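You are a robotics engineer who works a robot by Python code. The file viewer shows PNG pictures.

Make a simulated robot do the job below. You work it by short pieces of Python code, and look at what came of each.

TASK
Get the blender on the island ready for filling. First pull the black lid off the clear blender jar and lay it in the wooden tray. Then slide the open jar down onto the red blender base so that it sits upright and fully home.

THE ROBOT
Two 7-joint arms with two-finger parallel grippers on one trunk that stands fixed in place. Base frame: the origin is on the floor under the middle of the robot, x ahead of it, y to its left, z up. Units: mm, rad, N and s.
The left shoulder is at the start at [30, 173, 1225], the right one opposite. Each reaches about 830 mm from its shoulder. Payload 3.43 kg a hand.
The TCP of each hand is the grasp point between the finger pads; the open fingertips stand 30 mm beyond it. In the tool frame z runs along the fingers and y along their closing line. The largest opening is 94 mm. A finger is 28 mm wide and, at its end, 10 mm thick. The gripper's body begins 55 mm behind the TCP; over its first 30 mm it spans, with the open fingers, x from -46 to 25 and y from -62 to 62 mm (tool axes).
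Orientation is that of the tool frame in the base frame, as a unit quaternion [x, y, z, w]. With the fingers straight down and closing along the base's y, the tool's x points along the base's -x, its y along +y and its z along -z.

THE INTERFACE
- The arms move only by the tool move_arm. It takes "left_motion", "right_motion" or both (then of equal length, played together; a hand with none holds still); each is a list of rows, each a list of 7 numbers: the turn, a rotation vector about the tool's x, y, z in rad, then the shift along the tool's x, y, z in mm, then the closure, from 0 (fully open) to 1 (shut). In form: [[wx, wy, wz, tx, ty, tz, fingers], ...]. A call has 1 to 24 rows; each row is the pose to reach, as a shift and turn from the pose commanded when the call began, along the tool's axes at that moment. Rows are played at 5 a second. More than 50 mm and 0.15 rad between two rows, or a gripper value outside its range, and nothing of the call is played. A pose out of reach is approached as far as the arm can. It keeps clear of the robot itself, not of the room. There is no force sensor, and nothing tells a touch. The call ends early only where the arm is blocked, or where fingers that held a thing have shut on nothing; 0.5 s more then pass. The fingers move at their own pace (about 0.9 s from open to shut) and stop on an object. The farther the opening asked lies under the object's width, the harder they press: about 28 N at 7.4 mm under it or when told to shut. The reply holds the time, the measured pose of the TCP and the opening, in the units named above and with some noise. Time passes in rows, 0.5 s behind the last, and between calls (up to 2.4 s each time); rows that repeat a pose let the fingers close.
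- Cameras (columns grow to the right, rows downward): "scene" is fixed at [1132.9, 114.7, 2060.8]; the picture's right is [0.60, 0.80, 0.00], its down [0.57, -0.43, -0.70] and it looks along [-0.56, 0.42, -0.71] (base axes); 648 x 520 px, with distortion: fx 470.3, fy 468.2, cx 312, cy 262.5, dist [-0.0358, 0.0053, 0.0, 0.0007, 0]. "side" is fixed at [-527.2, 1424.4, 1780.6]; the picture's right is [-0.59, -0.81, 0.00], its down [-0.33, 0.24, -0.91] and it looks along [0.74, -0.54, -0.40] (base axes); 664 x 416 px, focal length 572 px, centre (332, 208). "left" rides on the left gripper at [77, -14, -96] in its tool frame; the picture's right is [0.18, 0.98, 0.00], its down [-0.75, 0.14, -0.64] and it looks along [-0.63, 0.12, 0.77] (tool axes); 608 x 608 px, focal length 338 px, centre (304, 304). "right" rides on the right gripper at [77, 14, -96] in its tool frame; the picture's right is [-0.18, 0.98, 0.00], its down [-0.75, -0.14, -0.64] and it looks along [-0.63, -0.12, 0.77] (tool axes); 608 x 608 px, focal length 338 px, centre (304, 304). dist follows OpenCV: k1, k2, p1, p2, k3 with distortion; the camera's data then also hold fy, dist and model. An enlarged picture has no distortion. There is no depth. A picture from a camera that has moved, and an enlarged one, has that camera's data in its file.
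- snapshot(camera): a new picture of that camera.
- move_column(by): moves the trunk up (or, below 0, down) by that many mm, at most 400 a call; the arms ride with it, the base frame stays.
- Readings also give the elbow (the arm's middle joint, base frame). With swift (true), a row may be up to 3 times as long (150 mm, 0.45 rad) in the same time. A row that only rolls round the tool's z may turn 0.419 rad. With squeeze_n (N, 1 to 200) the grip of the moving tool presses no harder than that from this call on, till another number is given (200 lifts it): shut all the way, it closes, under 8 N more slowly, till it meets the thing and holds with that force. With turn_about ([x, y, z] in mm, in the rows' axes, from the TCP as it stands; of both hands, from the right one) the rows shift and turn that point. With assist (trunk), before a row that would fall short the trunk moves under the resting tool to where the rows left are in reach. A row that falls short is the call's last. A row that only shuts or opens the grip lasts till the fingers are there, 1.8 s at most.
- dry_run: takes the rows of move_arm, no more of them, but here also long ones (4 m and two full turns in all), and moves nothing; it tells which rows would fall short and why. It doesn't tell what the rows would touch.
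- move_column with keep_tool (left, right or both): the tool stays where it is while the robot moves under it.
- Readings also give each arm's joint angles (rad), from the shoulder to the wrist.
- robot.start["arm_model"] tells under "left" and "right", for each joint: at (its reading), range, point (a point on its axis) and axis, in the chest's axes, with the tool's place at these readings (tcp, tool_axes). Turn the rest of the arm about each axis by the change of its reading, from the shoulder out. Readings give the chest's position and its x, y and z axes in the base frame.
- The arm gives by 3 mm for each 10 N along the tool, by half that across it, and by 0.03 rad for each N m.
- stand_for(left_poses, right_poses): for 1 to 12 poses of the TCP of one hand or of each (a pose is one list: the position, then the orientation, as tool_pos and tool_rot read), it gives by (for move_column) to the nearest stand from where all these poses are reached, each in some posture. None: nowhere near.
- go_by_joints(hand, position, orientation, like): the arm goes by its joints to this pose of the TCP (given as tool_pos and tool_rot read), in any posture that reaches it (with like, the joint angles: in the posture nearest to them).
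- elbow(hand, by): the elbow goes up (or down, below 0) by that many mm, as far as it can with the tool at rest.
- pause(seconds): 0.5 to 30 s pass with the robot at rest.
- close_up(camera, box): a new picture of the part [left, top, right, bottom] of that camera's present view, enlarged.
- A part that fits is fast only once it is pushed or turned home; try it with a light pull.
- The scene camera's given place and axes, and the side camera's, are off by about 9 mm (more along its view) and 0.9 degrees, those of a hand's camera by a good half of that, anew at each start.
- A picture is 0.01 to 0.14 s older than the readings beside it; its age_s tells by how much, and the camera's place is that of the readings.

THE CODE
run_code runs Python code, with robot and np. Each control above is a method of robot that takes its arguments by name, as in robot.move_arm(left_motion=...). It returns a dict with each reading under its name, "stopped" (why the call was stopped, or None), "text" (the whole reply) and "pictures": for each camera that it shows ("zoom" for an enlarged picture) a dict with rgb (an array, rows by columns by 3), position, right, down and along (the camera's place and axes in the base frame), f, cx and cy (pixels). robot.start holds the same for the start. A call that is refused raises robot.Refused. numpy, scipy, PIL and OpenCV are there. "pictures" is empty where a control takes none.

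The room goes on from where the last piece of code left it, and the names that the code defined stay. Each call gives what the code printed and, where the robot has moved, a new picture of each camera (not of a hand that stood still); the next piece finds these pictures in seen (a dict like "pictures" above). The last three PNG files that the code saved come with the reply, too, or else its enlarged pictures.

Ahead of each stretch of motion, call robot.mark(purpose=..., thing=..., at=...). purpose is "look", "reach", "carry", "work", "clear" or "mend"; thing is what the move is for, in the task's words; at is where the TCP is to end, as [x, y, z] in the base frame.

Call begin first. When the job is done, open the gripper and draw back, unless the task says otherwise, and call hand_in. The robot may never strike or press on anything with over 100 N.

Request:
begin()

```text
The code runs in /workdir/runs/start0.
time_s: 0.0
left_tool_pos: [284.9, 396.9, 1337.0]
left_tool_rot: [0.0, 1.0, 0.0, 0.0]
left_width: 94.1
left_joint angles: [0.326, -0.173, -0.042, 1.688, -0.333, 1.499, -0.365]
left_elbow: [7.7, 283.1, 1532.0]
right_tool_pos: [428.6, 26.2, 1297.3]
right_tool_rot: [0.0, 1.0, 0.0, 0.0]
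right_width: 94.1
right_joint angles: [-0.672, 0.541, -0.082, 1.37, -0.248, 1.436, 0.656]
right_elbow: [186.2, -146.4, 1506.1]
trunk travel left (down, up): [-341.0, 69.0]
chest position: [-0.2, 0.4, 1223.9]
chest axes: [[1.0, -0.0004, 0.0], [0.0004, 1.0, 0.0], [0.0, 0.0, 1.0]]
at 0 s; pictures: scene, right, left, side
```

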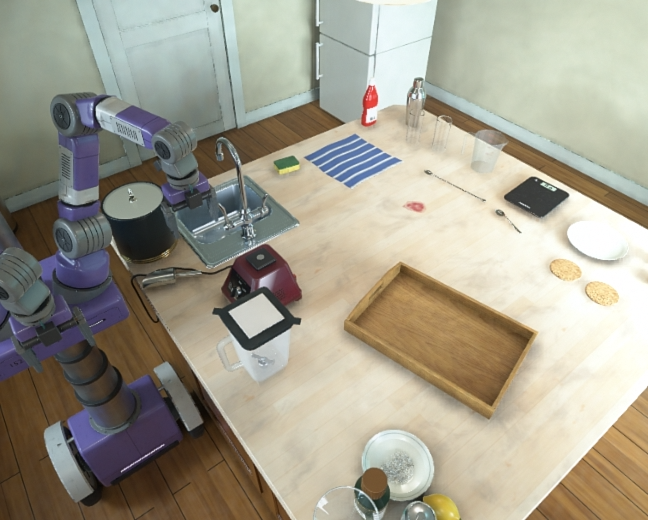

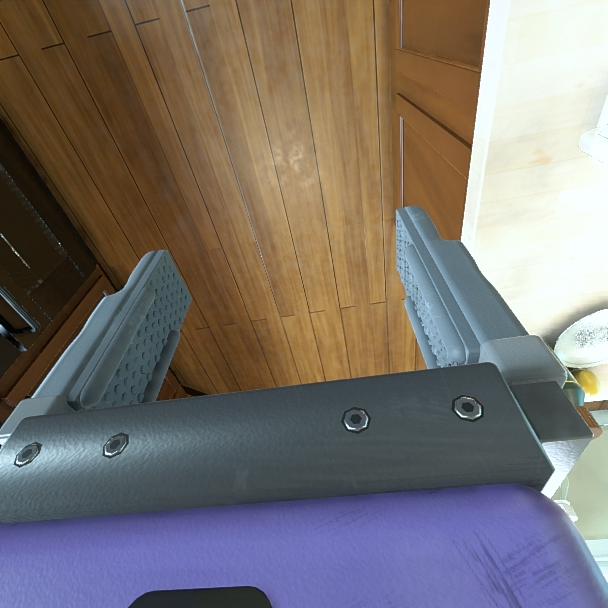

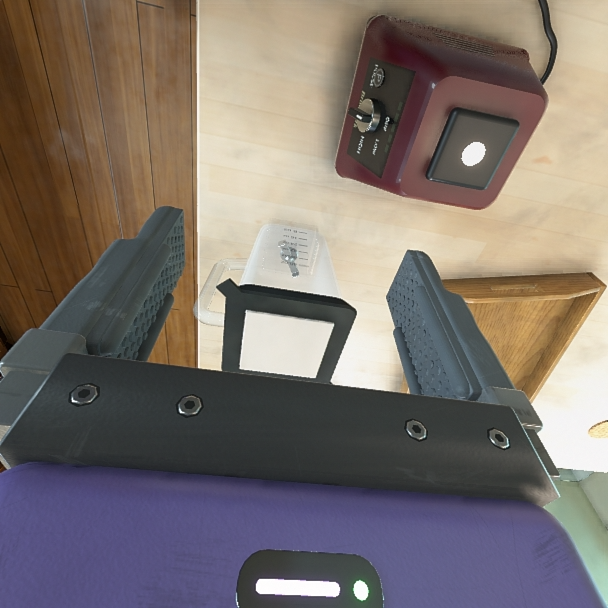

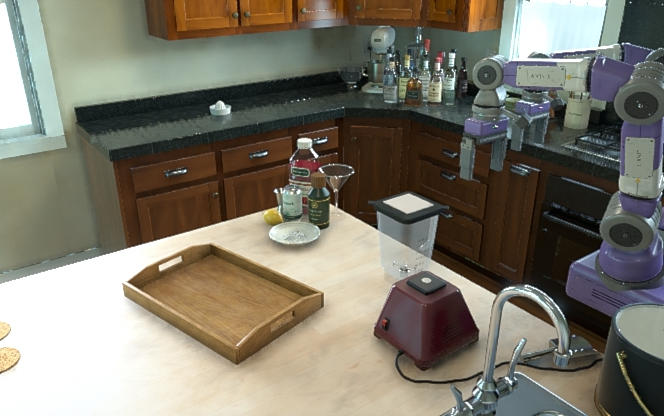

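```python
print(robot.start.keys())
print(robot.start['arm_model'])
for k,p in robot.start['pictures'].items():
    print(k,{a:b for a,b in p.items() if a!='rgb'})
from PIL import Image
z1=robot.close_up(camera='scene',box=[200,235,320,395])
print(z1['text'])
z2=robot.close_up(camera='side',box=[350,175,490,375])
z3=robot.close_up(camera='left',box=[180,200,380,400])
for i,z in enumerate([z1,z2,z3]):
    p=z['pictures']['zoom']; print({a:b for a,b in p.items() if a!='rgb'},p['rgb'].shape)
    Image.fromarray(p['rgb']).save(f'z{i}.png')
```

```text
dict_keys(['stopped', 'text', 'time_s', 'left_tool_pos', 'left_tool_rot', 'left_width', 'left_joint angles', 'left_elbow', 'right_tool_pos', 'right_tool_rot', 'right_width', 'right_joint angles', 'right_elbow', 'trunk travel left (down, up)', 'chest position', 'chest axes', 'pictures', 'arm_model'])
{'left': {'at': [0.32568, -0.17191, -0.04171, 1.68808, -0.33388, 1.49906, -0.3646], 'range': [[-2.25147, 2.25147], [-1.46608, 2.05949], [-2.56563, 2.56563], [0.03491, 2.56563], [-2.86234, 2.86234], [-2.00713, 2.00713], [-3.00197, 3.00197]], 'point': [[30.0, 119.2, -148.5], [30.0, 173.4, 0.0], [14.3, 201.1, 91.3], [10.4, 279.7, 305.8], [97.2, 325.2, 332.5], [285.8, 397.1, 317.9], [285.8, 397.1, 247.9]], 'axis': [[0.0, 0.3429, 0.9394], [-0.3199, 0.89, -0.3249], [0.1621, -0.2864, -0.9443], [-0.3585, 0.8745, -0.3268], [-0.932, -0.3553, 0.0717], [-0.3562, 0.9344, 0.0], [0.0001, 0.0, 1.0]], 'slides': [False, False, False, False, False, False, False], 'tcp': [285.8, 397.1, 112.9], 'tool_axes': [[-1.0, 0.0003, 0.0001], [0.0003, 1.0, 0.0], [-0.0001, 0.0, -1.0]]}, 'right': {'at': [-0.67143, 0.54175, -0.08221, 1.36956, -0.24714, 1.4371, 0.65607], 'range': [[-2.25147, 2.25147], [-1.46608, 2.05949], [-2.56563, 2.56563], [0.03491, 2.56563], [-2.86234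, 2.86234], [-2.00713, 2.00713], [-3.00197, 3.00197]], 'point': [[30.0, -119.2, -148.5], [30.0, -173.4, 0.0], [69.1, -172.7, 88.5], [185.7, -149.2, 283.5], [269.5, -95.8, 304.9], [428.5, 26.4, 277.9], [428.5, 26.5, 207.9]], 'axis': [[0.0, 0.3429, -0.9394], [-0.6221, 0.7355, 0.2685], [0.4038, 0.0076, 0.9148], [-0.5649, 0.7886, 0.2428], [0.7858, 0.604, -0.1333], [-0.6094, 0.7929, 0.0004], [-0.0003, 0.0003, -1.0]], 'slides': [False, False, False, False, False, False, False], 'tcp': [428.5, 26.5, 72.9], 'tool_axes': [[-1.0, 0.0008, 0.0003], [0.0008, 1.0, 0.0003], [-0.0003, 0.0003, -1.0]]}}
scene {'position': array([1132.9,  114.7, 2060.8]), 'right': array([0.5988, 0.8009, 0.    ]), 'down': array([ 0.5711, -0.427 , -0.701 ]), 'along': array([-0.5614,  0.4198, -0.7131]), 'f': 470.3, 'cx': 312.0, 'cy': 262.5, 'fy': 468.2, 'dist': array([-0.0358,  0.0053,  0.    ,  0.0007,  0.    ]), 'model': 'radial', 'age_s': 0.103}
right {'position': array([ 352.4,   40.7, 1392.5]), 'right': array([ 1.832e-01,  9.831e-01, -4.000e-04]), 'down': array([ 0.7533, -0.1402,  0.6426]), 'along': array([ 0.6316, -0.1181, -0.7662]), 'f': 338.1, 'cx': 304.0, 'cy': 304.0, 'age_s': 0.117}
left {'position': array([ 209.9,  383.9, 1432.4]), 'right': array([-0.183 ,  0.9831, -0.    ]), 'down': array([0.7533, 0.1402, 0.6426]), 'along': array([ 0.6317,  0.1176, -0.7662]), 'f': 338.1, 'cx': 304.0, 'cy': 304.0, 'age_s': 0.09}
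side {'position': array([-527.2, 1424.4, 1780.6]), 'right': array([-0.5908, -0.8068,  0.    ]), 'down': array([-0.3267,  0.2392, -0.9144]), 'along': array([ 0.7377, -0.5402, -0.4049]), 'f': 571.5, 'cx': 332.0, 'cy': 208.0, 'age_s': 0.108}
3.22 times; it has an f, cx and cy of its own
{'position': array([1132.9,  114.7, 2060.8]), 'right': array([0.5988, 0.8009, 0.    ]), 'down': array([ 0.5711, -0.427 , -0.701 ]), 'along': array([-0.5614,  0.4198, -0.7131]), 'f': 1512.9, 'cx': 492.2, 'cy': 89.1, 'age_s': 0.103} (520, 648, 3)
{'position': array([-527.2, 1424.4, 1780.6]), 'right': array([-0.5908, -0.8068,  0.    ]), 'down': array([-0.3267,  0.2392, -0.9144]), 'along': array([ 0.7377, -0.5402, -0.4049]), 'f': 1188.7, 'cx': 149.0, 'cy': 68.6, 'age_s': 0.108} (416, 664, 3)
{'position': array([ 209.9,  383.9, 1432.4]), 'right': array([-0.183 ,  0.9831, -0.    ]), 'down': array([0.7533, 0.1402, 0.6426]), 'along': array([ 0.6317,  0.1176, -0.7662]), 'f': 1027.8, 'cx': 377.0, 'cy': 316.2, 'age_s': 0.09} (608, 608, 3)
at 0 s; pictures: z0.png, z1.png, z2.png
```

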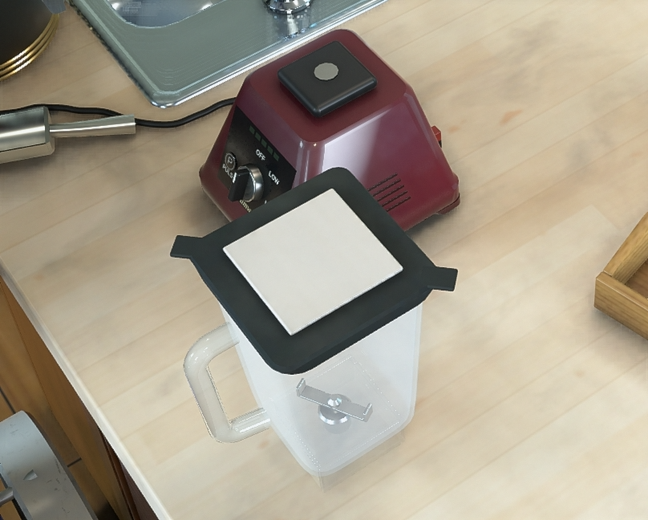

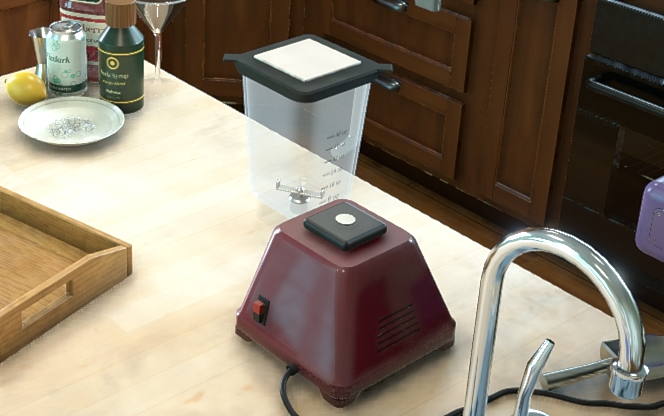

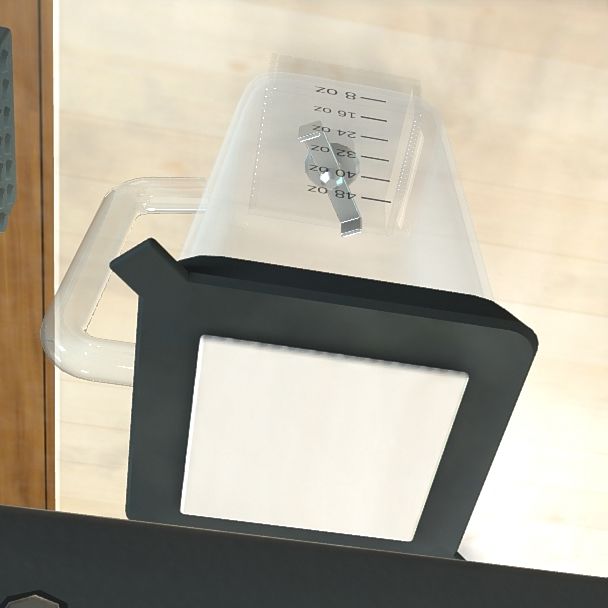

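```python
S0=robot.start['pictures']
def cu(cam,box,name):
    z=robot.close_up(camera=cam,box=box); p=z['pictures']['zoom']
    Image.fromarray(p['rgb']).save(name+'.png'); print(name,z['text'],p['f'],p['cx'],p['cy'])
    return p
A=cu('scene',[205,280,313,366],'a')
B=cu('side',[355,180,465,249],'b')
C=cu('side',[355,230,465,299],'c')
Z1,Z2,Z3=[z['pictures']['zoom'] for z in (z1,z2,z3)]
```

```text
a 5.97 times; it has an f, cx and cy of its own 2808.6 641.7 -104.4
b 6.03 times; it has an f, cx and cy of its own 3445.4 -138.3 168.8
c 6.03 times; it has an f, cx and cy of its own 3445.4 -138.3 -132.6
at 0 s; pictures: a.png, b.png, c.png
```

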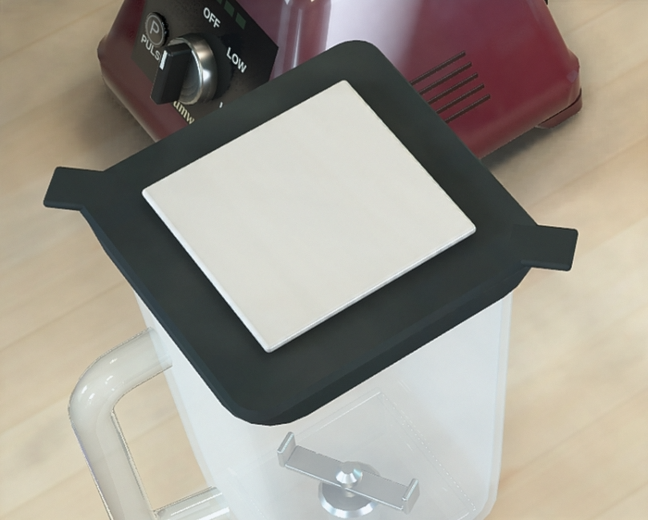

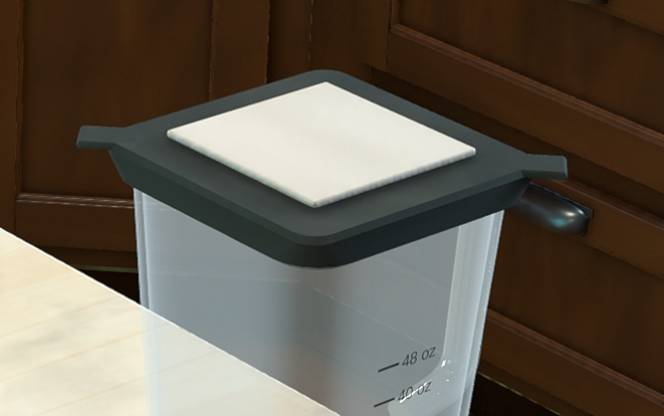

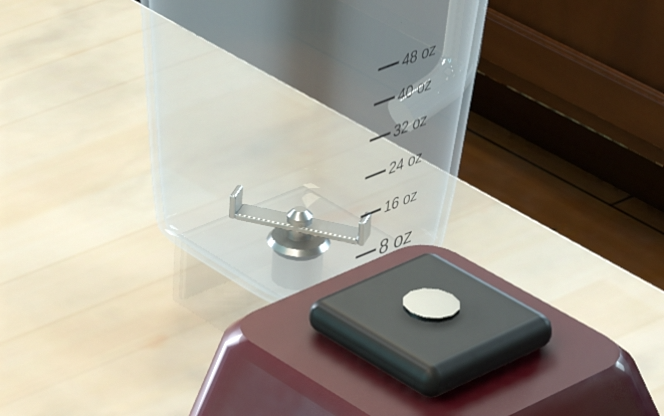

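```python
import cv2
from scipy.spatial.transform import Rotation as Rot
from scipy.optimize import least_squares
np.set_printoptions(precision=2,suppress=True,linewidth=150)
def ray(p,uv):
    u,v=uv
    x=(u-p['cx'])/p['f']; y=(v-p['cy'])/p.get('fy',p['f'])
    if 'dist' in p and p['dist'] is not None:
        K=np.array([[p['f'],0,p['cx']],[0,p['fy'],p['cy']],[0,0,1.]])
        x,y=cv2.undistortPoints(np.array([[[u,v]]],float),K,np.array(p['dist']))[0,0]
    d=x*np.array(p['right'])+y*np.array(p['down'])+np.array(p['along'])
    return np.array(p['position'],float),d/np.linalg.norm(d)
def tri(*obs):
    M=np.zeros((3,3));b=np.zeros(3);rs=[ray(p,uv) for p,uv in obs]
    for o,d in rs:
        P=np.eye(3)-np.outer(d,d);M+=P;b+=P@o
    X=np.linalg.solve(M,b)
    return X,np.array([np.linalg.norm(np.cross(X-o,d)) for o,d in rs])
def onz(p,uv,z):
    o,d=ray(p,uv);return o+d*(z-o[2])/d[2]
def proj(p,X):
    q=np.array(X,float)-p['position']
    x=q@p['right']/(q@p['along']);y=q@p['down']/(q@p['along'])
    if 'dist' in p and p['dist'] is not None:
        k1,k2,p1,p2,k3=p['dist'];r2=x*x+y*y;s=1+k1*r2+k2*r2*r2
        x,y=x*s+2*p1*x*y+p2*(r2+2*x*x),y*s+p1*(r2+2*y*y)+2*p2*x*y
    return np.stack([p['cx']+p['f']*x,p['cy']+p.get('fy',p['f'])*y],-1)
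obs={'w--':[(A,(143,191)),(B,(475,150)),(Z3,(201,337))],
'w-+':[(A,(346,80)),(B,(314,202)),(Z3,(468,376))],
'w++':[(A,(476,228)),(B,(167,130)),(Z3,(414,541))],
'w+-':[(A,(269,349)),(B,(326,82)),(Z3,(181,513))],
'tab-a':[(A,(57,167)),(B,(567,172)),(Z3,(151,238))],
'tab-b':[(A,(44,202)),(B,(564,157)),(Z3,(109,265))],
'tab+a':[(A,(578,230)),(B,(77,142))],
'tab+b':[(A,(572,266)),(B,(81,126))],
'hub':[(A,(349,470)),(C,(299,212)),(Z3,(331,178))],
}
for k,o in obs.items():
    print(k,*tri(*o), tri(*o[:2])[0])
D=cu('scene',[215,235,310,311],'a')
E=cu('left',[400,70,560,230],'b')
F=cu('scene',[205,325,313,411],'c')
```

```text
w-- [ 445.7   373.   1169.53] [5.05 2.32 5.82] [ 443.23  377.75 1168.92]
w-+ [ 447.35  468.32 1169.41] [6.99 2.7  7.53] [ 443.18  474.88 1169.76]
w++ [ 543.07  468.52 1169.19] [6.42 2.15 7.14] [ 539.88  474.35 1169.76]
w+- [ 541.72  372.69 1169.43] [5.64 1.75 6.39] [ 539.83  377.57 1169.33]
tab-a [ 410.01  352.91 1165.84] [4.43 1.81 4.71] [ 408.03  356.71 1165.18]
tab-b [ 423.11  340.23 1165.64] [4.23 2.26 4.97] [ 420.95  344.19 1164.69]
tab+a [ 561.96  508.37 1164.93] [1.13 1.13] [ 561.96  508.37 1164.93]
tab+b [ 574.93  495.72 1165.05] [1.42 1.42] [ 574.93  495.72 1165.05]
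hub [494.42 421.24 979.32] [7.59 3.1  8.4 ] [491.02 427.58 979.18]
a 6.80 times; it has an f, cx and cy of its own 3196.1 661.0 187.7
b 3.80 times; it has an f, cx and cy of its own 1284.8 -364.8 889.2
c 5.96 times; it has an f, cx and cy of its own 2801.6 641.5 -374.1
at 0 s; pictures: a.png, b.png, c.png
```

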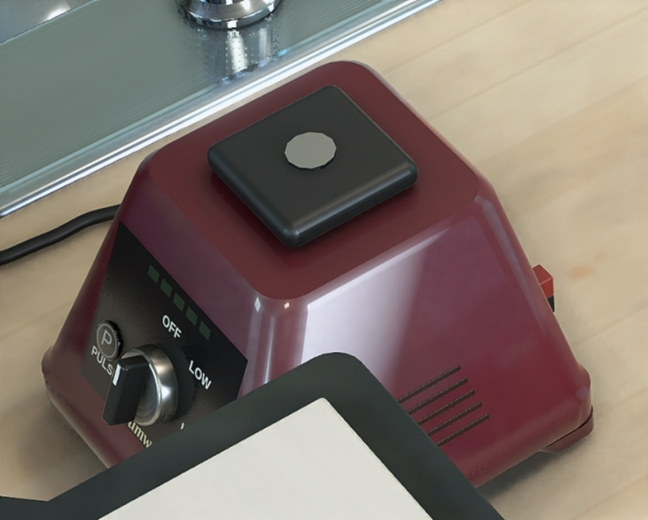

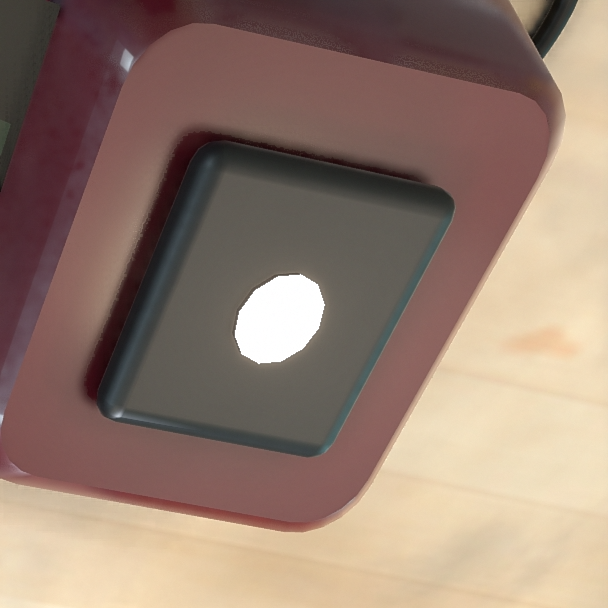

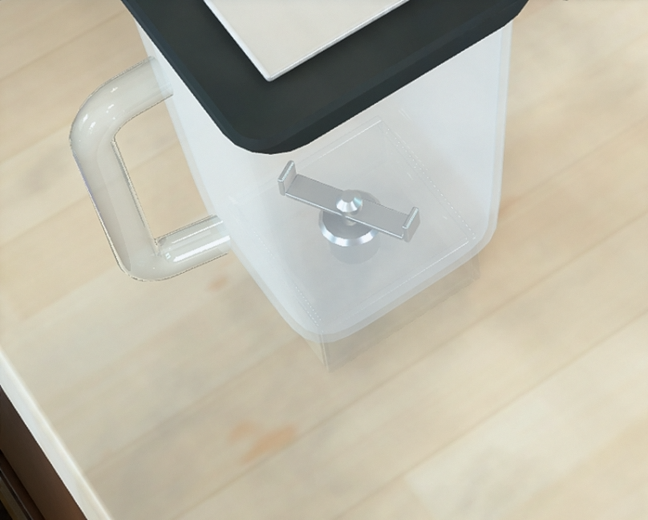

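```python
G=cu('side',[450,105,560,190],'a')
H=cu('scene',[140,160,248,246],'b')
I=cu('scene',[0,295,108,381],'c')
for nm,p in (('G',G),('H',H),('I',I)):
    for h in('left','right'):
        t=np.array(robot.start[h+'_tool_pos'])
        print(nm,h,[proj(p,t+[0,s*52,-30]) for s in(-1,1)])
```

```text
a 4.89 times; it has an f, cx and cy of its own 2796.9 -514.7 504.1
b 5.93 times; it has an f, cx and cy of its own 2790.9 1028.1 616.7
c 5.77 times; it has an f, cx and cy of its own 2711.7 1833.1 -184.6
G left [array([281.53, 319.94]), array([137.39, 364.89])]
G right [array([483.37, 191.18]), array([374.48, 222.88])]
H left [array([215.1 , 480.52]), array([447.33, 378.26])]
H right [array([-624.5 , 1278.69]), array([-302.47, 1117.11])]
I left [array([1043.18, -316.92]), array([1268.81, -416.27])]
I right [array([227.4, 458.6]), array([540.29, 301.61])]
at 0 s; pictures: a.png, b.png, c.png
```

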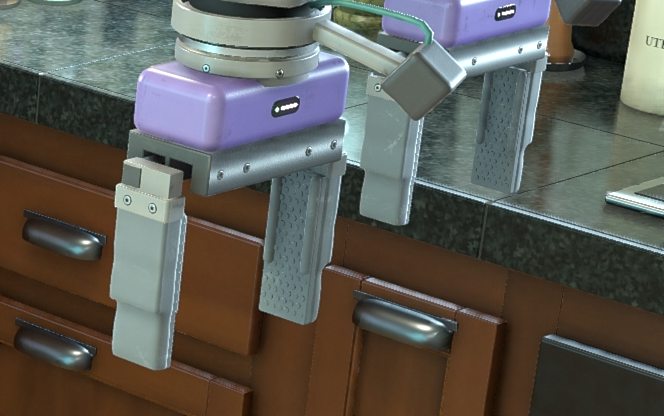

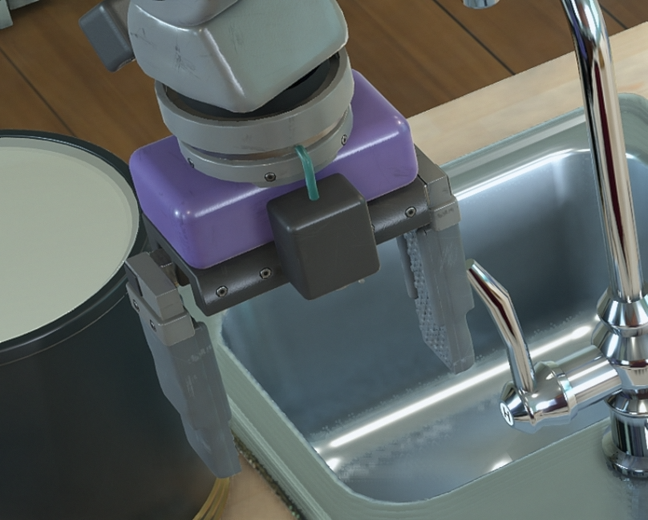

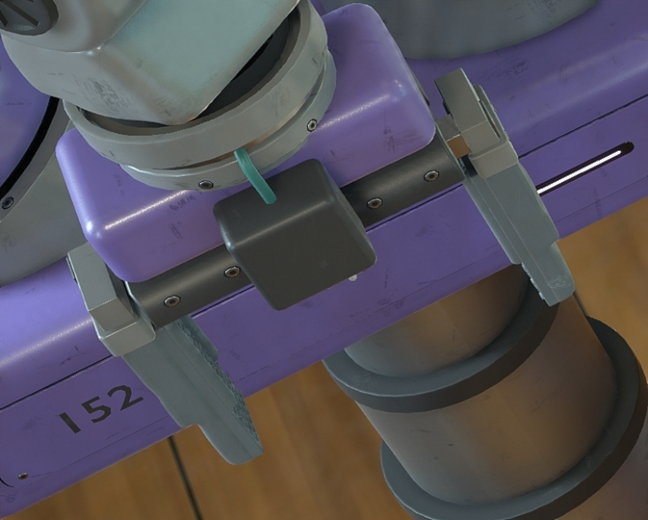

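```python
J=cu('scene',[335,255,545,423],'a')
K=cu('side',[115,235,335,373],'b')
L=cu('left',[400,230,608,438],'c')
```

```text
a 3.04 times; it has an f, cx and cy of its own 1431.2 -69.7 23.0
b 3.01 times; it has an f, cx and cy of its own 1722.7 654.6 -81.4
c 2.92 times; it has an f, cx and cy of its own 988.3 -280.6 216.3
at 0 s; pictures: a.png, b.png, c.png
```

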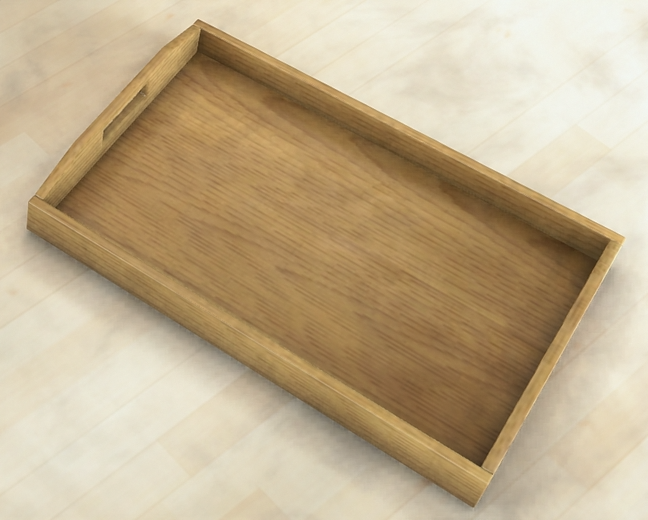

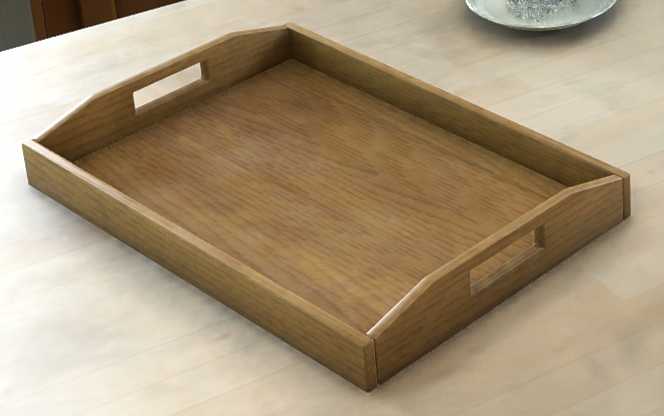

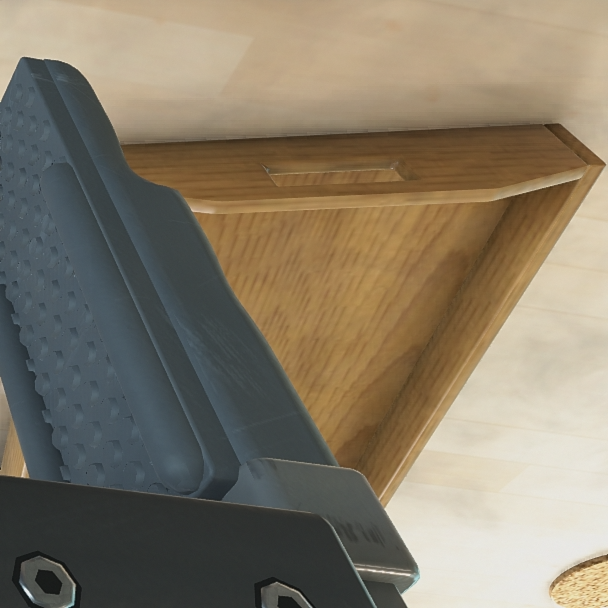

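```python
camof={id(p):'scene' for p in (A,D,F,H,I,J,Z1)}
camof.update({id(p):'side' for p in (B,C,G,K,Z2)})
camof.update({id(p):'left' for p in (Z3,E,L)})
for k,p in S0.items(): camof[id(p)]=k
obs.update({'t--':[(J,(28,203)),(K,(630,175))],'t-+':[(J,(198,20)),(K,(366,345)),(L,(605,164))],
't++':[(J,(624,238)),(K,(22,144))],'t+-':[(J,(488,483)),(K,(292,23))],
'tb--':[(J,(27,228)),(K,(630,216))],'tb-+':[(K,(368,392)),(L,(559,124))],
'base':[(D,(310.5,150)),(C,(431,303)),(E,(280,318.5))]})
tl=np.array([285.5,397.2,1336.8]);tr=np.array([428.5,26.6,1297.0])
known=[(H,(229,476),tl+[13,-52,-30]),(H,(464,371),tl+[13,52,-30]),(I,(246,461),tr+[13,-52,-30]),(I,(562,300),tr+[13,52,-30]),
(G,(139,362),tl+[0,57,-30]),(G,(282.5,317),tl+[0,-47,-30]),(G,(381,220),tr+[0,57,-30]),(G,(491.5,188.5),tr+[0,-47,-30])]
names=['scene','side','left','right']
def corr(p,c):
    q=dict(p);M=np.stack([p['right'],p['down'],p['along']],1)
    M2=M@Rot.from_rotvec(c[:3]).as_matrix()
    q['position']=np.array(p['position'])+M@c[3:];q['right'],q['down'],q['along']=M2.T
    return q
keys=list(obs)
def res(v):
    cs={n:v[6*i:6*i+6] for i,n in enumerate(names)};r=[]
    for n in names:
        s=1 if n in('scene','side') else .55
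        r+=list(cs[n][:3]/(0.009*s))+list(cs[n][3:]/(np.array([5,5,8])*s))
    for i,k in enumerate(keys):
        X=v[24+3*i:27+3*i]
        for p,uv in obs[k]:
            r+=list((proj(corr(p,cs[camof[id(p)]]),X)-uv)/1.5)
    for p,uv,X in known:
        r+=list((proj(corr(p,cs[camof[id(p)]]),X)-uv)/3)
    return np.array(r)
v0=np.concatenate([np.zeros(24)]+[tri(*obs[k])[0] for k in keys])
s=least_squares(res,v0,x_scale='jac');v=s.x
CS={n:v[6*i:6*i+6] for i,n in enumerate(names)}
for n in names: print(n,np.degrees(CS[n][:3]),CS[n][3:])
P={k:v[24+3*i:27+3*i] for i,k in enumerate(keys)}
cov=np.linalg.inv(s.jac.T@s.jac);sd=np.sqrt(np.diag(cov))
for i,k in enumerate(keys): print(k,P[k],sd[24+3*i:27+3*i])
print(s.fun[24:])
```

```text
scene [-0.54 -0.08  0.33] [ 2.73  1.58 -2.56]
side [-0.02 -0.21  0.25] [ 2.28 -0.58  7.41]
left [-0.1   0.47 -0.24] [ 2.89  0.44 -3.29]
right [ 0.  0. -0.] [0. 0. 0.]
w-- [ 452.74  372.42 1163.54] [0.99 0.86 1.05]
w-+ [ 453.24  469.18 1163.99] [1.06 1.   1.16]
w++ [ 549.68  469.35 1164.48] [1.09 1.08 1.32]
w+- [ 549.45  372.31 1164.36] [1.03 0.93 1.21]
tab-a [ 416.72  352.04 1159.24] [0.98 0.82 1.  ]
tab-b [ 430.19  339.05 1159.24] [0.97 0.81 1.01]
tab+a [ 572.25  502.76 1159.59] [1.21 1.24 1.46]
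tab+b [ 585.14  490.17 1159.77] [1.21 1.23 1.48]
hub [501.36 421.2  972.28] [1.37 1.18 1.56]
t-- [532.59 679.81 961.91] [2.04 1.98 2.29]
t-+ [456.43 977.17 963.91] [2.16 2.44 2.47]
t++ [ 898.82 1093.21  964.47] [2.66 3.14 3.62]
t+- [975.6  794.58 963.99] [2.29 2.62 3.43]
tb-- [532.12 680.99 920.14] [2.11 2.02 2.4 ]
tb-+ [457.06 978.64 920.5 ] [2.35 2.5  2.64]
base [ 274.34  570.28 1087.1 ] [1.36 1.27 1.25]
[ 0.05  0.28  0.29 -0.34  0.32 -0.1  -0.24  0.34  0.25  0.1   0.42  0.3   0.8  -0.66  0.08  0.19 -1.01 -0.24 -0.02  0.11 -0.08 -0.47  0.16 -0.37
 -0.17 -0.55 -0.24  1.   -0.48  0.54  0.3   0.2   0.4  -0.3   0.14 -0.09  0.37  0.02  0.42 -0.02  0.01  0.    0.01 -0.   -0.49  0.25  0.55  0.46
  0.78  1.04  0.25 -0.01  0.23  0.02 -0.22 -0.04 -0.17 -0.03 -0.04 -0.01  0.26 -0.12  0.25  0.14 -0.94  0.3  -1.19 -0.45  0.06 -0.    0.06  0.
 -0.13 -0.15 -0.02 -0.16  0.26  0.43 -0.35 -0.61  0.04 -0.53 -0.01 -0.69 -1.04 -0.59  0.75 -0.02 -0.87  0.43 -0.49  0.67  0.23  0.3  -0.76 -0.06
 -0.96 -0.4 ]
at 0 s; pictures: none, as the robot has not moved
```

```python
def cc(p,name=None): return corr(p,CS[name or camof[id(p)]])
def onplane(p,uv,n,d0):
    o,d=ray(p,uv);n=np.array(n,float);return o+d*(d0-o@n)/(d@n)
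def ortho(p,origin,ex,ey,w,h,s=4,name=None,grid=10,gain=None):
    # picture of a plane: ex right, ey up, w x h mm, s px/mm
    origin=np.array(origin,float);ex=np.array(ex,float);ey=np.array(ey,float)
    W,Hh=int(w*s),int(h*s)
    uu,vv=np.meshgrid((np.arange(W)-W/2)/s,-(np.arange(Hh)-Hh/2)/s)
    X=origin+uu[...,None]*ex+vv[...,None]*ey
    m=proj(p,X.reshape(-1,3)).reshape(Hh,W,2).astype(np.float32)
    im=cv2.remap(np.ascontiguousarray(p['rgb']),m[...,0],m[...,1],cv2.INTER_CUBIC)
    if gain: im=np.clip((im.astype(float)-gain[0])*gain[1],0,255).astype(np.uint8)
    if grid:
        for a in np.arange(-(w//2//grid)*grid,w/2,grid):
            for b in np.arange(-(h//2//grid)*grid,h/2,grid):
                big=(a%(5*grid)==0 and b%(5*grid)==0)
                cv2.circle(im,(int(W/2+a*s),int(Hh/2-b*s)),2 if big else 1,(255,0,0) if big else (0,160,255),-1)
    if name: Image.fromarray(im).save(name+'.png')
    return im
ortho(cc(Z1),[501.2,350,1050],[0,1,0],[0,0,1],200,260,3,'a')
ims=[ortho(cc(p),[274.3,570.3,1084],[1,0,0],[0,1,0],130,130,4) for p in (D,C,E)]
Image.fromarray(np.hstack(ims)).save('b.png')
ims=[ortho(cc(p),[501.2,420.8,1160],[1,0,0],[0,1,0],200,200,3) for p in (A,Z3)]
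Image.fromarray(np.hstack(ims)).save('c.png')
```

```text
at 0 s; pictures: a.png, b.png, c.png
```

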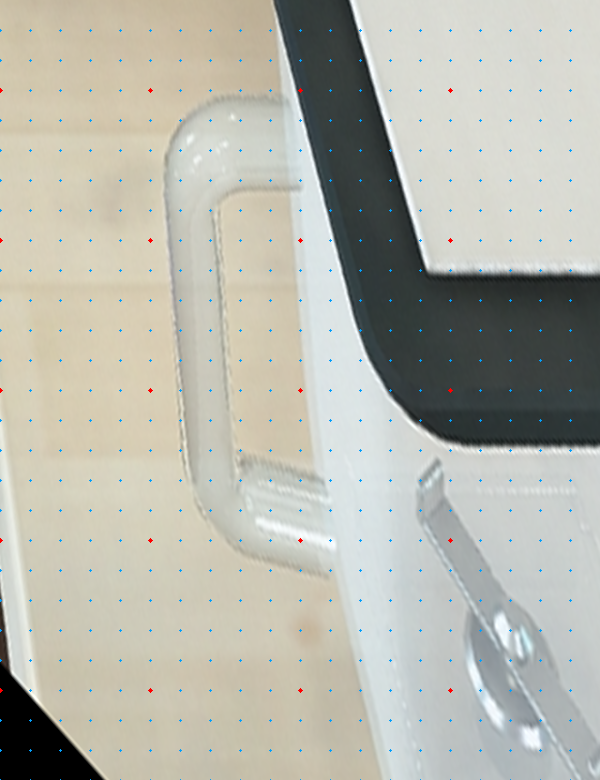

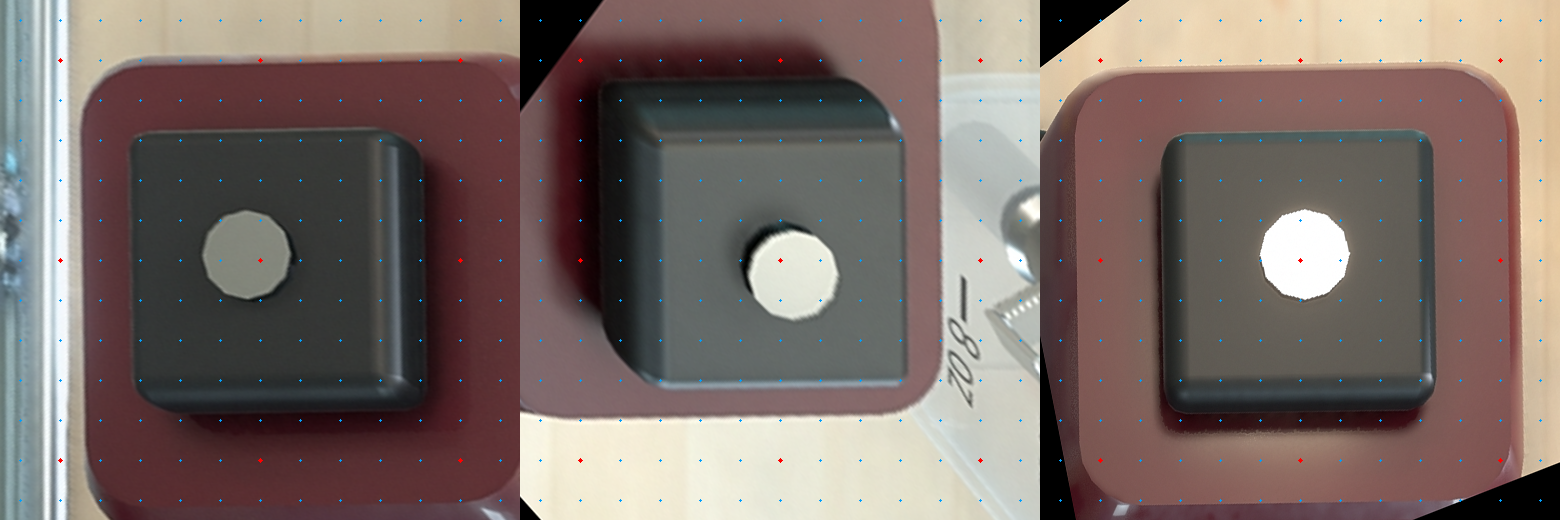

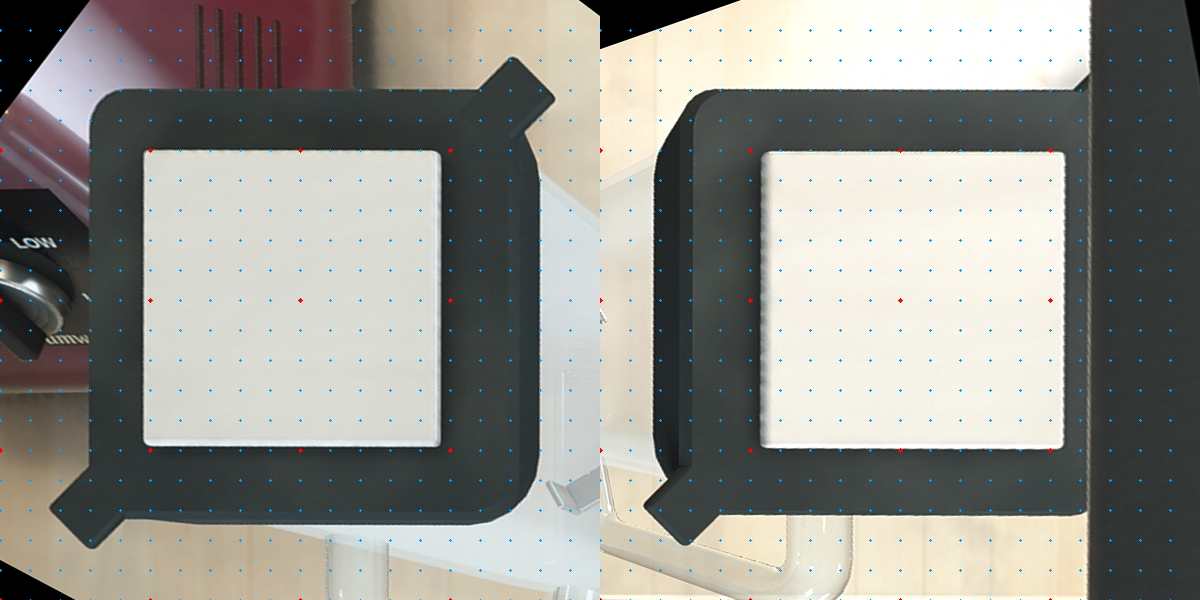

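```python
# tray floor corners
print('floor -+ ', onplane(cc(J),(198,53),[0.968,0.251,0],np.dot([0.968,0.251,0],onz(cc(J),(201,29),963.5))), onz(cc(J),(201,29),963.5))
print('floor +- ', onplane(cc(K),(292,58),[0.968,0.251,0],np.dot([0.968,0.251,0],onz(cc(K),(291,29),963.5))), onz(cc(K),(291,29),963.5))
# island edge
for uv in [(197,0),(197,200),(198,350)]: print('edge',onz(cc(S0['left']),uv,920))
for uv in [(200,385),(290,519),(125,265)]: print('edge',onz(cc(S0['scene']),uv,920))
print('faucet top',tri((cc(S0['scene']),(224,139)),(cc(S0['side']),(522,287))))
print('bucket',tri((cc(S0['scene']),(132,199)),(cc(S0['side']),(662,331))))
a1=ortho(cc(B),[501.2-70,420.8,1150],[0,-1,0],[0,0,1],180,60,5)
a2=ortho(cc(B),[501.2,420.8+70,1150],[-1,0,0],[0,0,1],180,60,5)
a3=ortho(cc(A),[501.2+70,420.8,1150],[0,1,0],[0,0,1],180,60,5)
a4=ortho(cc(Z3),[501.2-70,420.8,1150],[0,-1,0],[0,0,1],180,60,5)
Image.fromarray(np.clip(np.vstack([a1,a2,a3,a4])*2.0,0,255).astype(np.uint8)).save('a.png')
M1=cu('side',[460,30,664,330],'b')
M2=cu('scene',[30,80,230,300],'c')
```

```text
floor -+  [467.   974.9  922.57] [468.02 970.96 963.5 ]
floor +-  [961.65 802.41 930.91] [962.27 800.02 963.5 ]
edge [213.87 266.04 920.  ]
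edge [453.83 264.05 920.  ]
edge [810.15 263.29 920.  ]
edge [439.79 253.07 920.  ]
edge [859.52 255.27 920.  ]
edge [-120.24  261.56  920.  ]
faucet top (array([ -55.49,  677.06, 1276.14]), array([11.22, 11.22]))
bucket (array([-165.18,  369.83, 1118.34]), array([7.35, 7.35]))
b 1.39 times; it has an f, cx and cy of its own 792.4 203.6 246.8
c 2.31 times; it has an f, cx and cy of its own 1086.5 750.9 431.4
at 0 s; pictures: a.png, b.png, c.png
```

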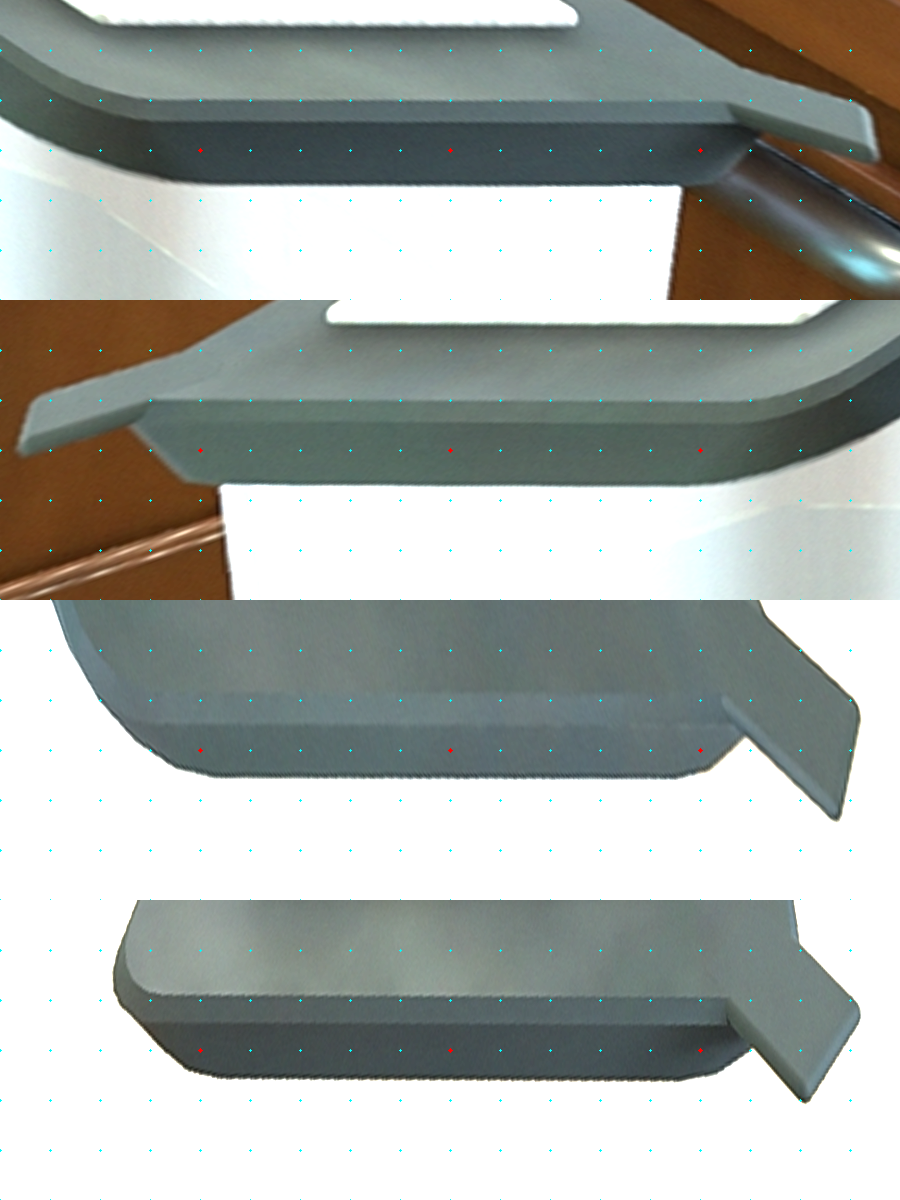

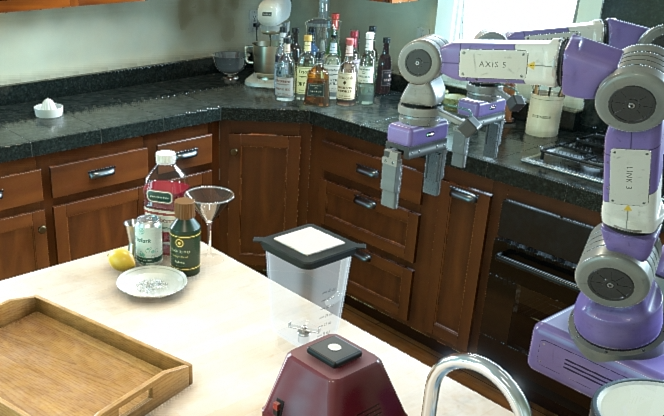

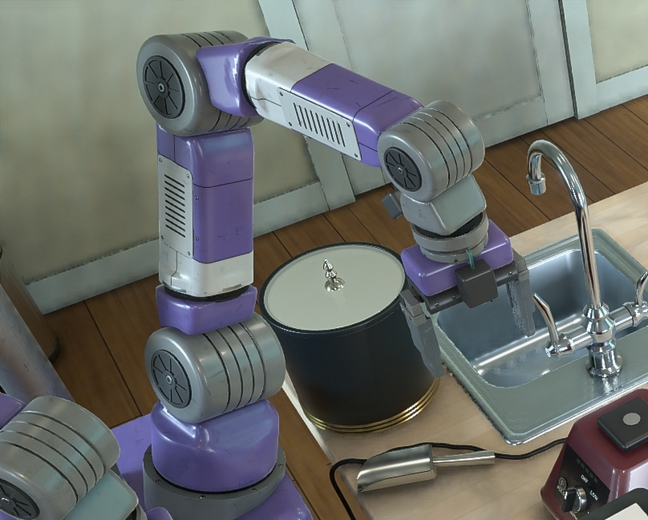

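```python
print('chest corner',tri((cc(S0['scene']),(119,289)),(cc(S0['side']),(570,265))),tri((cc(S0['scene']),(128,315)),(cc(S0['side']),(566,292))))
AM=robot.start['arm_model']
def fk(h,q,cz=1224):
    m=AM[h];R=np.eye(3);t=np.zeros(3);pts=[]
    for i in range(7):
        a=np.array(m['axis'][i]);a/=np.linalg.norm(a);p=np.array(m['point'][i])
        pts.append(R@p+t)
        Ri=Rot.from_rotvec(a*(q[i]-m['at'][i])).as_matrix()
        t=t+R@(p-Ri@p);R=R@Ri
    T=np.array(m['tool_axes']).T
    o=np.array([0,0,cz])
    return R@np.array(m['tcp'])+t+o,R@T,np.array(pts)+o
def ik(h,p,Rm,q0,cz=1224,w=1.0):
    rg=np.array(AM[h]['range']);q0=np.array(q0)
    def f(q):
        a,b,_=fk(h,q,cz)
        return np.concatenate([a-p,300*Rot.from_matrix(b@Rm.T).as_rotvec(),w*(q-q0)])
    s=least_squares(f,np.clip(q0,rg[:,0]+.021,rg[:,1]-.021),bounds=(rg[:,0]+.02,rg[:,1]-.02))
    return s.x,np.linalg.norm(s.fun[:6])
def ori(yaw,down,camup=False):
    y,d=np.radians([yaw,down])
    z=np.array([np.cos(y)*np.cos(d),np.sin(y)*np.cos(d),-np.sin(d)])
    yy=np.array([-np.sin(y),np.cos(y),0])*(-1 if camup else 1)
    return np.stack([np.cross(yy,z),yy,z],1)
quat=lambda R:list(Rot.from_matrix(R).as_quat())
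for e in (0.035,0.1,0.2,0.3,0.4,0.5):
    q=np.array(AM['left']['at']);q[3]=e;pts=fk('left',q)[2];print(e,np.linalg.norm(pts[5]-pts[1]))
tc=np.array([532.6,679.8,0]);tu=np.array([0.968,0.251,0]);tv=np.array([-0.251,0.968,0])
def rel(p0,R0,p,R,g): return list(Rot.from_matrix(R0.T@R).as_rotvec())+list(R0.T@(np.array(p)-p0))+[g]
R0=ori(0,90)
for th in (30,35,40):
  for d in (65,80):
    yaw=55;Rr=ori(yaw,th);dd=np.array([np.cos(np.radians(yaw)),np.sin(np.radians(yaw)),0])
    tip=tc+(tu+tv)/2**.5*d+[0,0,947]
    tcp=tip+Rr@np.array([-12,0,-12])
    q,e=ik('left',tcp,Rr,AM['left']['at'],1164)
    r=robot.stand_for(left_poses=[list(tcp)+quat(Rr)])
    print(th,d,tcp,q,round(e,1),r['text'])
```

```text
chest corner (array([ 133.24,  198.07, 1069.12]), array([8.22, 8.22])) (array([144.01, 185.02, 976.2 ]), array([1.1, 1.1]))
0.035 621.0529937431132
0.1 622.6806417770405
0.2 623.9021930006882
0.3 623.5667633967088
0.4 621.6751953264362
0.5 618.2322392284416
30 65 [563.04 732.23 963.39] [ 0.54  1.23 -0.76  0.72  0.22  0.03  0.31] 0.0 by: None
30 80 [570.64 745.16 963.39] [ 0.64  1.3  -0.65  0.47 -0.11  0.16  0.56] 0.0 by: None
35 65 [563.86 733.41 963.71] [ 0.62  1.22 -0.57  0.59 -0.12  0.2   0.47] 0.0 by: None
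35 80 [571.47 746.34 963.71] [ 0.75  1.35 -0.28  0.23 -0.37  0.39  0.48] 4.0 by: None
40 65 [564.71 734.62 963.91] [ 0.74  1.31 -0.23  0.27 -0.35  0.48  0.41] 0.2 by: None
40 80 [572.31 747.55 963.91] [ 0.75  1.33 -0.21  0.23 -0.35  0.48  0.39] 13.5 by: None
at 0 s; pictures: scene, side
```

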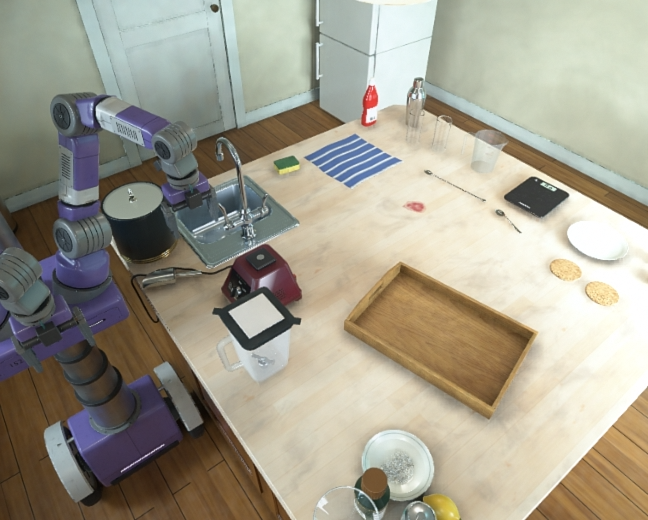

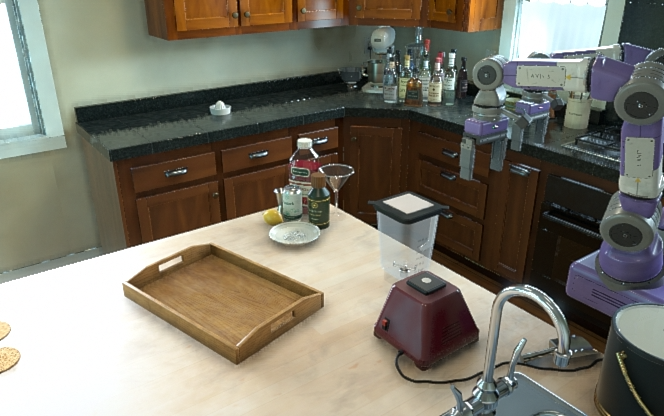

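```python
pl0=np.array([285.5,397.2,1336.8])
for th in (20,25,30,35):
  for d in (40,65,80):
    yaw=50;Rr=ori(yaw,th)
    tip=tc+(tu+tv)/2**.5*d+[0,0,947]
    tcp=tip+Rr@np.array([-12,0,-12])
    w=tcp-205*Rr[:,2]
    r=robot.stand_for(left_poses=[list(tcp)+quat(Rr)])
    dr=robot.dry_run(left_motion=[rel(pl0,R0,[420,345,1220],ori(45,th),0),rel(pl0,R0,tcp+[0,0,200],Rr,0),rel(pl0,R0,tcp,Rr,0)])
    print(th,d,tcp,'hor',np.linalg.norm((w-[30,173.4,0])[:2]).round(1),'dist',np.linalg.norm(w-[30,173.4,1224]).round(1),r['text'],'|',dr['text'])
```

```text
20 40 [548.27 708.78 962.38] hor 553.2 dist 585.4 by: -200.0 | left hand would fall short: row 3 (row 3: joint 5 at its end (1 is at the shoulder); short by 51.0 mm and 0.0 rad; another posture of the arm reaches the last pose; with assist the robot looks for a place from which the rows are in reach)
20 65 [560.94 730.33 962.38] hor 577.3 dist 608.3 by: -200.0 | left hand would fall short: row 3 (row 3: joint 5 at its end (1 is at the shoulder); short by 12.0 mm and 0.0 rad; another posture of the arm reaches the last pose; with assist the robot looks for a place from which the rows are in reach)
20 80 [568.55 743.26 962.38] hor 591.9 dist 622.1 by: -200.0 | every row is in reach
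25 40 [549.15 709.83 962.95] hor 561.3 dist 587.8 by: -100.0 | every row is in reach
25 65 [561.82 731.38 962.95] hor 585.5 dist 611.0 by: -100.0 | every row is in reach
25 80 [569.43 744.31 962.95] hor 600.1 dist 624.9 by: None | every row is in reach
30 40 [550.06 710.91 963.39] hor 571.0 dist 592.5 by: -100.0 | every row is in reach
30 65 [562.73 732.46 963.39] hor 595.2 dist 615.8 by: None | every row is in reach
30 80 [570.34 745.39 963.39] hor 609.7 dist 629.9 by: None | left hand would fall short: row 3 (row 3: the arm is stretched; short by 26.0 mm and 0.0 rad; the last pose is in reach with the trunk moved by -50.0 mm; with assist the robot looks for a place from which the rows are in reach)
35 40 [550.99 712.02 963.71] hor 582.0 dist 599.2 by: -100.0 | every row is in reach
35 65 [563.66 733.57 963.71] hor 606.2 dist 622.8 by: None | every row is in reach
35 80 [571.27 746.5  963.71] hor 620.7 dist 636.9 by: None | left hand would fall short: row 3 (row 3: the arm is stretched; short by 76.0 mm and 0.0 rad; the last pose is in reach with the trunk moved by -100.0 mm; with assist the robot looks for a place from which the rows are in reach)
at 0 s; pictures: scene, side
```

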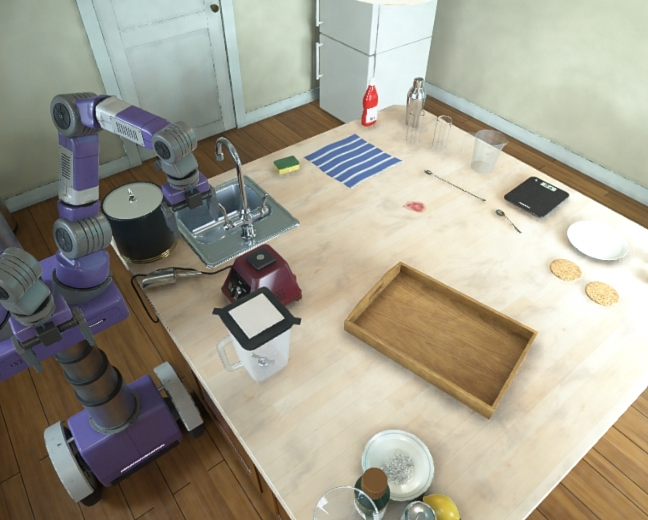

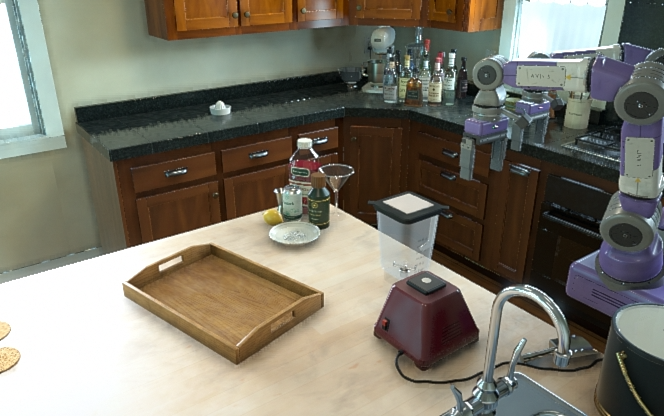

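```python
G2=cu('side',[455,85,565,154],'tmp');camof[id(G2)]='side'
H2=cu('scene',[125,140,233,226],'tmp');camof[id(H2)]='scene'
def boxpts(lo,hi): return np.array([[x,y,z] for x in (lo[0],hi[0]) for y in (lo[1],hi[1]) for z in (lo[2],hi[2])],float)
EDG=[(a,b) for a in range(8) for b in range(a+1,8) if bin(a^b).count('1')==1]
camR=R0.T@np.stack([S0['left'][k] for k in('right','down','along')],1)
def handboxes(w,side=-1):
    cR=camR.copy()
    if side>0: cR=np.diag([1,-1,1])@cR@np.diag([-1,1,1])
    return {'f1':boxpts([-14,w/2,0],[14,w/2+10,30]),'f2':boxpts([-14,-w/2-10,0],[14,-w/2,30]),
    'f1b':boxpts([-14,w/2,-55],[14,w/2+15,0]),'f2b':boxpts([-14,-w/2-15,-55],[14,-w/2,0]),
    'rail':boxpts([-20,-47,-73],[20,47,-55]),'hous':boxpts([-25,-50,-101],[25,50,-73]),'box':boxpts([-46,-17,-103],[-25,17,-72]),
    'cam':boxpts([-14,-14,-26],[14,14,0])@cR.T+[77,14*side,-96]}
def draw(p,boxes,sc=2,col=(255,0,0)):
    im=cv2.resize(np.ascontiguousarray(p['rgb']),None,fx=sc,fy=sc,interpolation=cv2.INTER_CUBIC)
    for b in boxes:
        uv=(proj(p,b)+.5)*sc-.5
        for a,c in EDG: cv2.line(im,tuple(int(round(x)) for x in uv[a]),tuple(int(round(x)) for x in uv[c]),col,1,cv2.LINE_AA)
    return im
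bx=[b@R0.T+pl0 for b in handboxes(94).values()]
Image.fromarray(draw(cc(G2),bx)).save('a.png');Image.fromarray(draw(cc(H2),bx)).save('b.png')
J2=cu('scene',[335,275,443,361],'c');camof[id(J2)]='scene'
```

```text
tmp 6.03 times; it has an f, cx and cy of its own 3445.4 -741.2 741.6
tmp 5.92 times; it has an f, cx and cy of its own 2782.1 1116.1 735.3
c 5.97 times; it has an f, cx and cy of its own 2808.6 -137.4 -74.3
at 0 s; pictures: a.png, b.png, c.png
```

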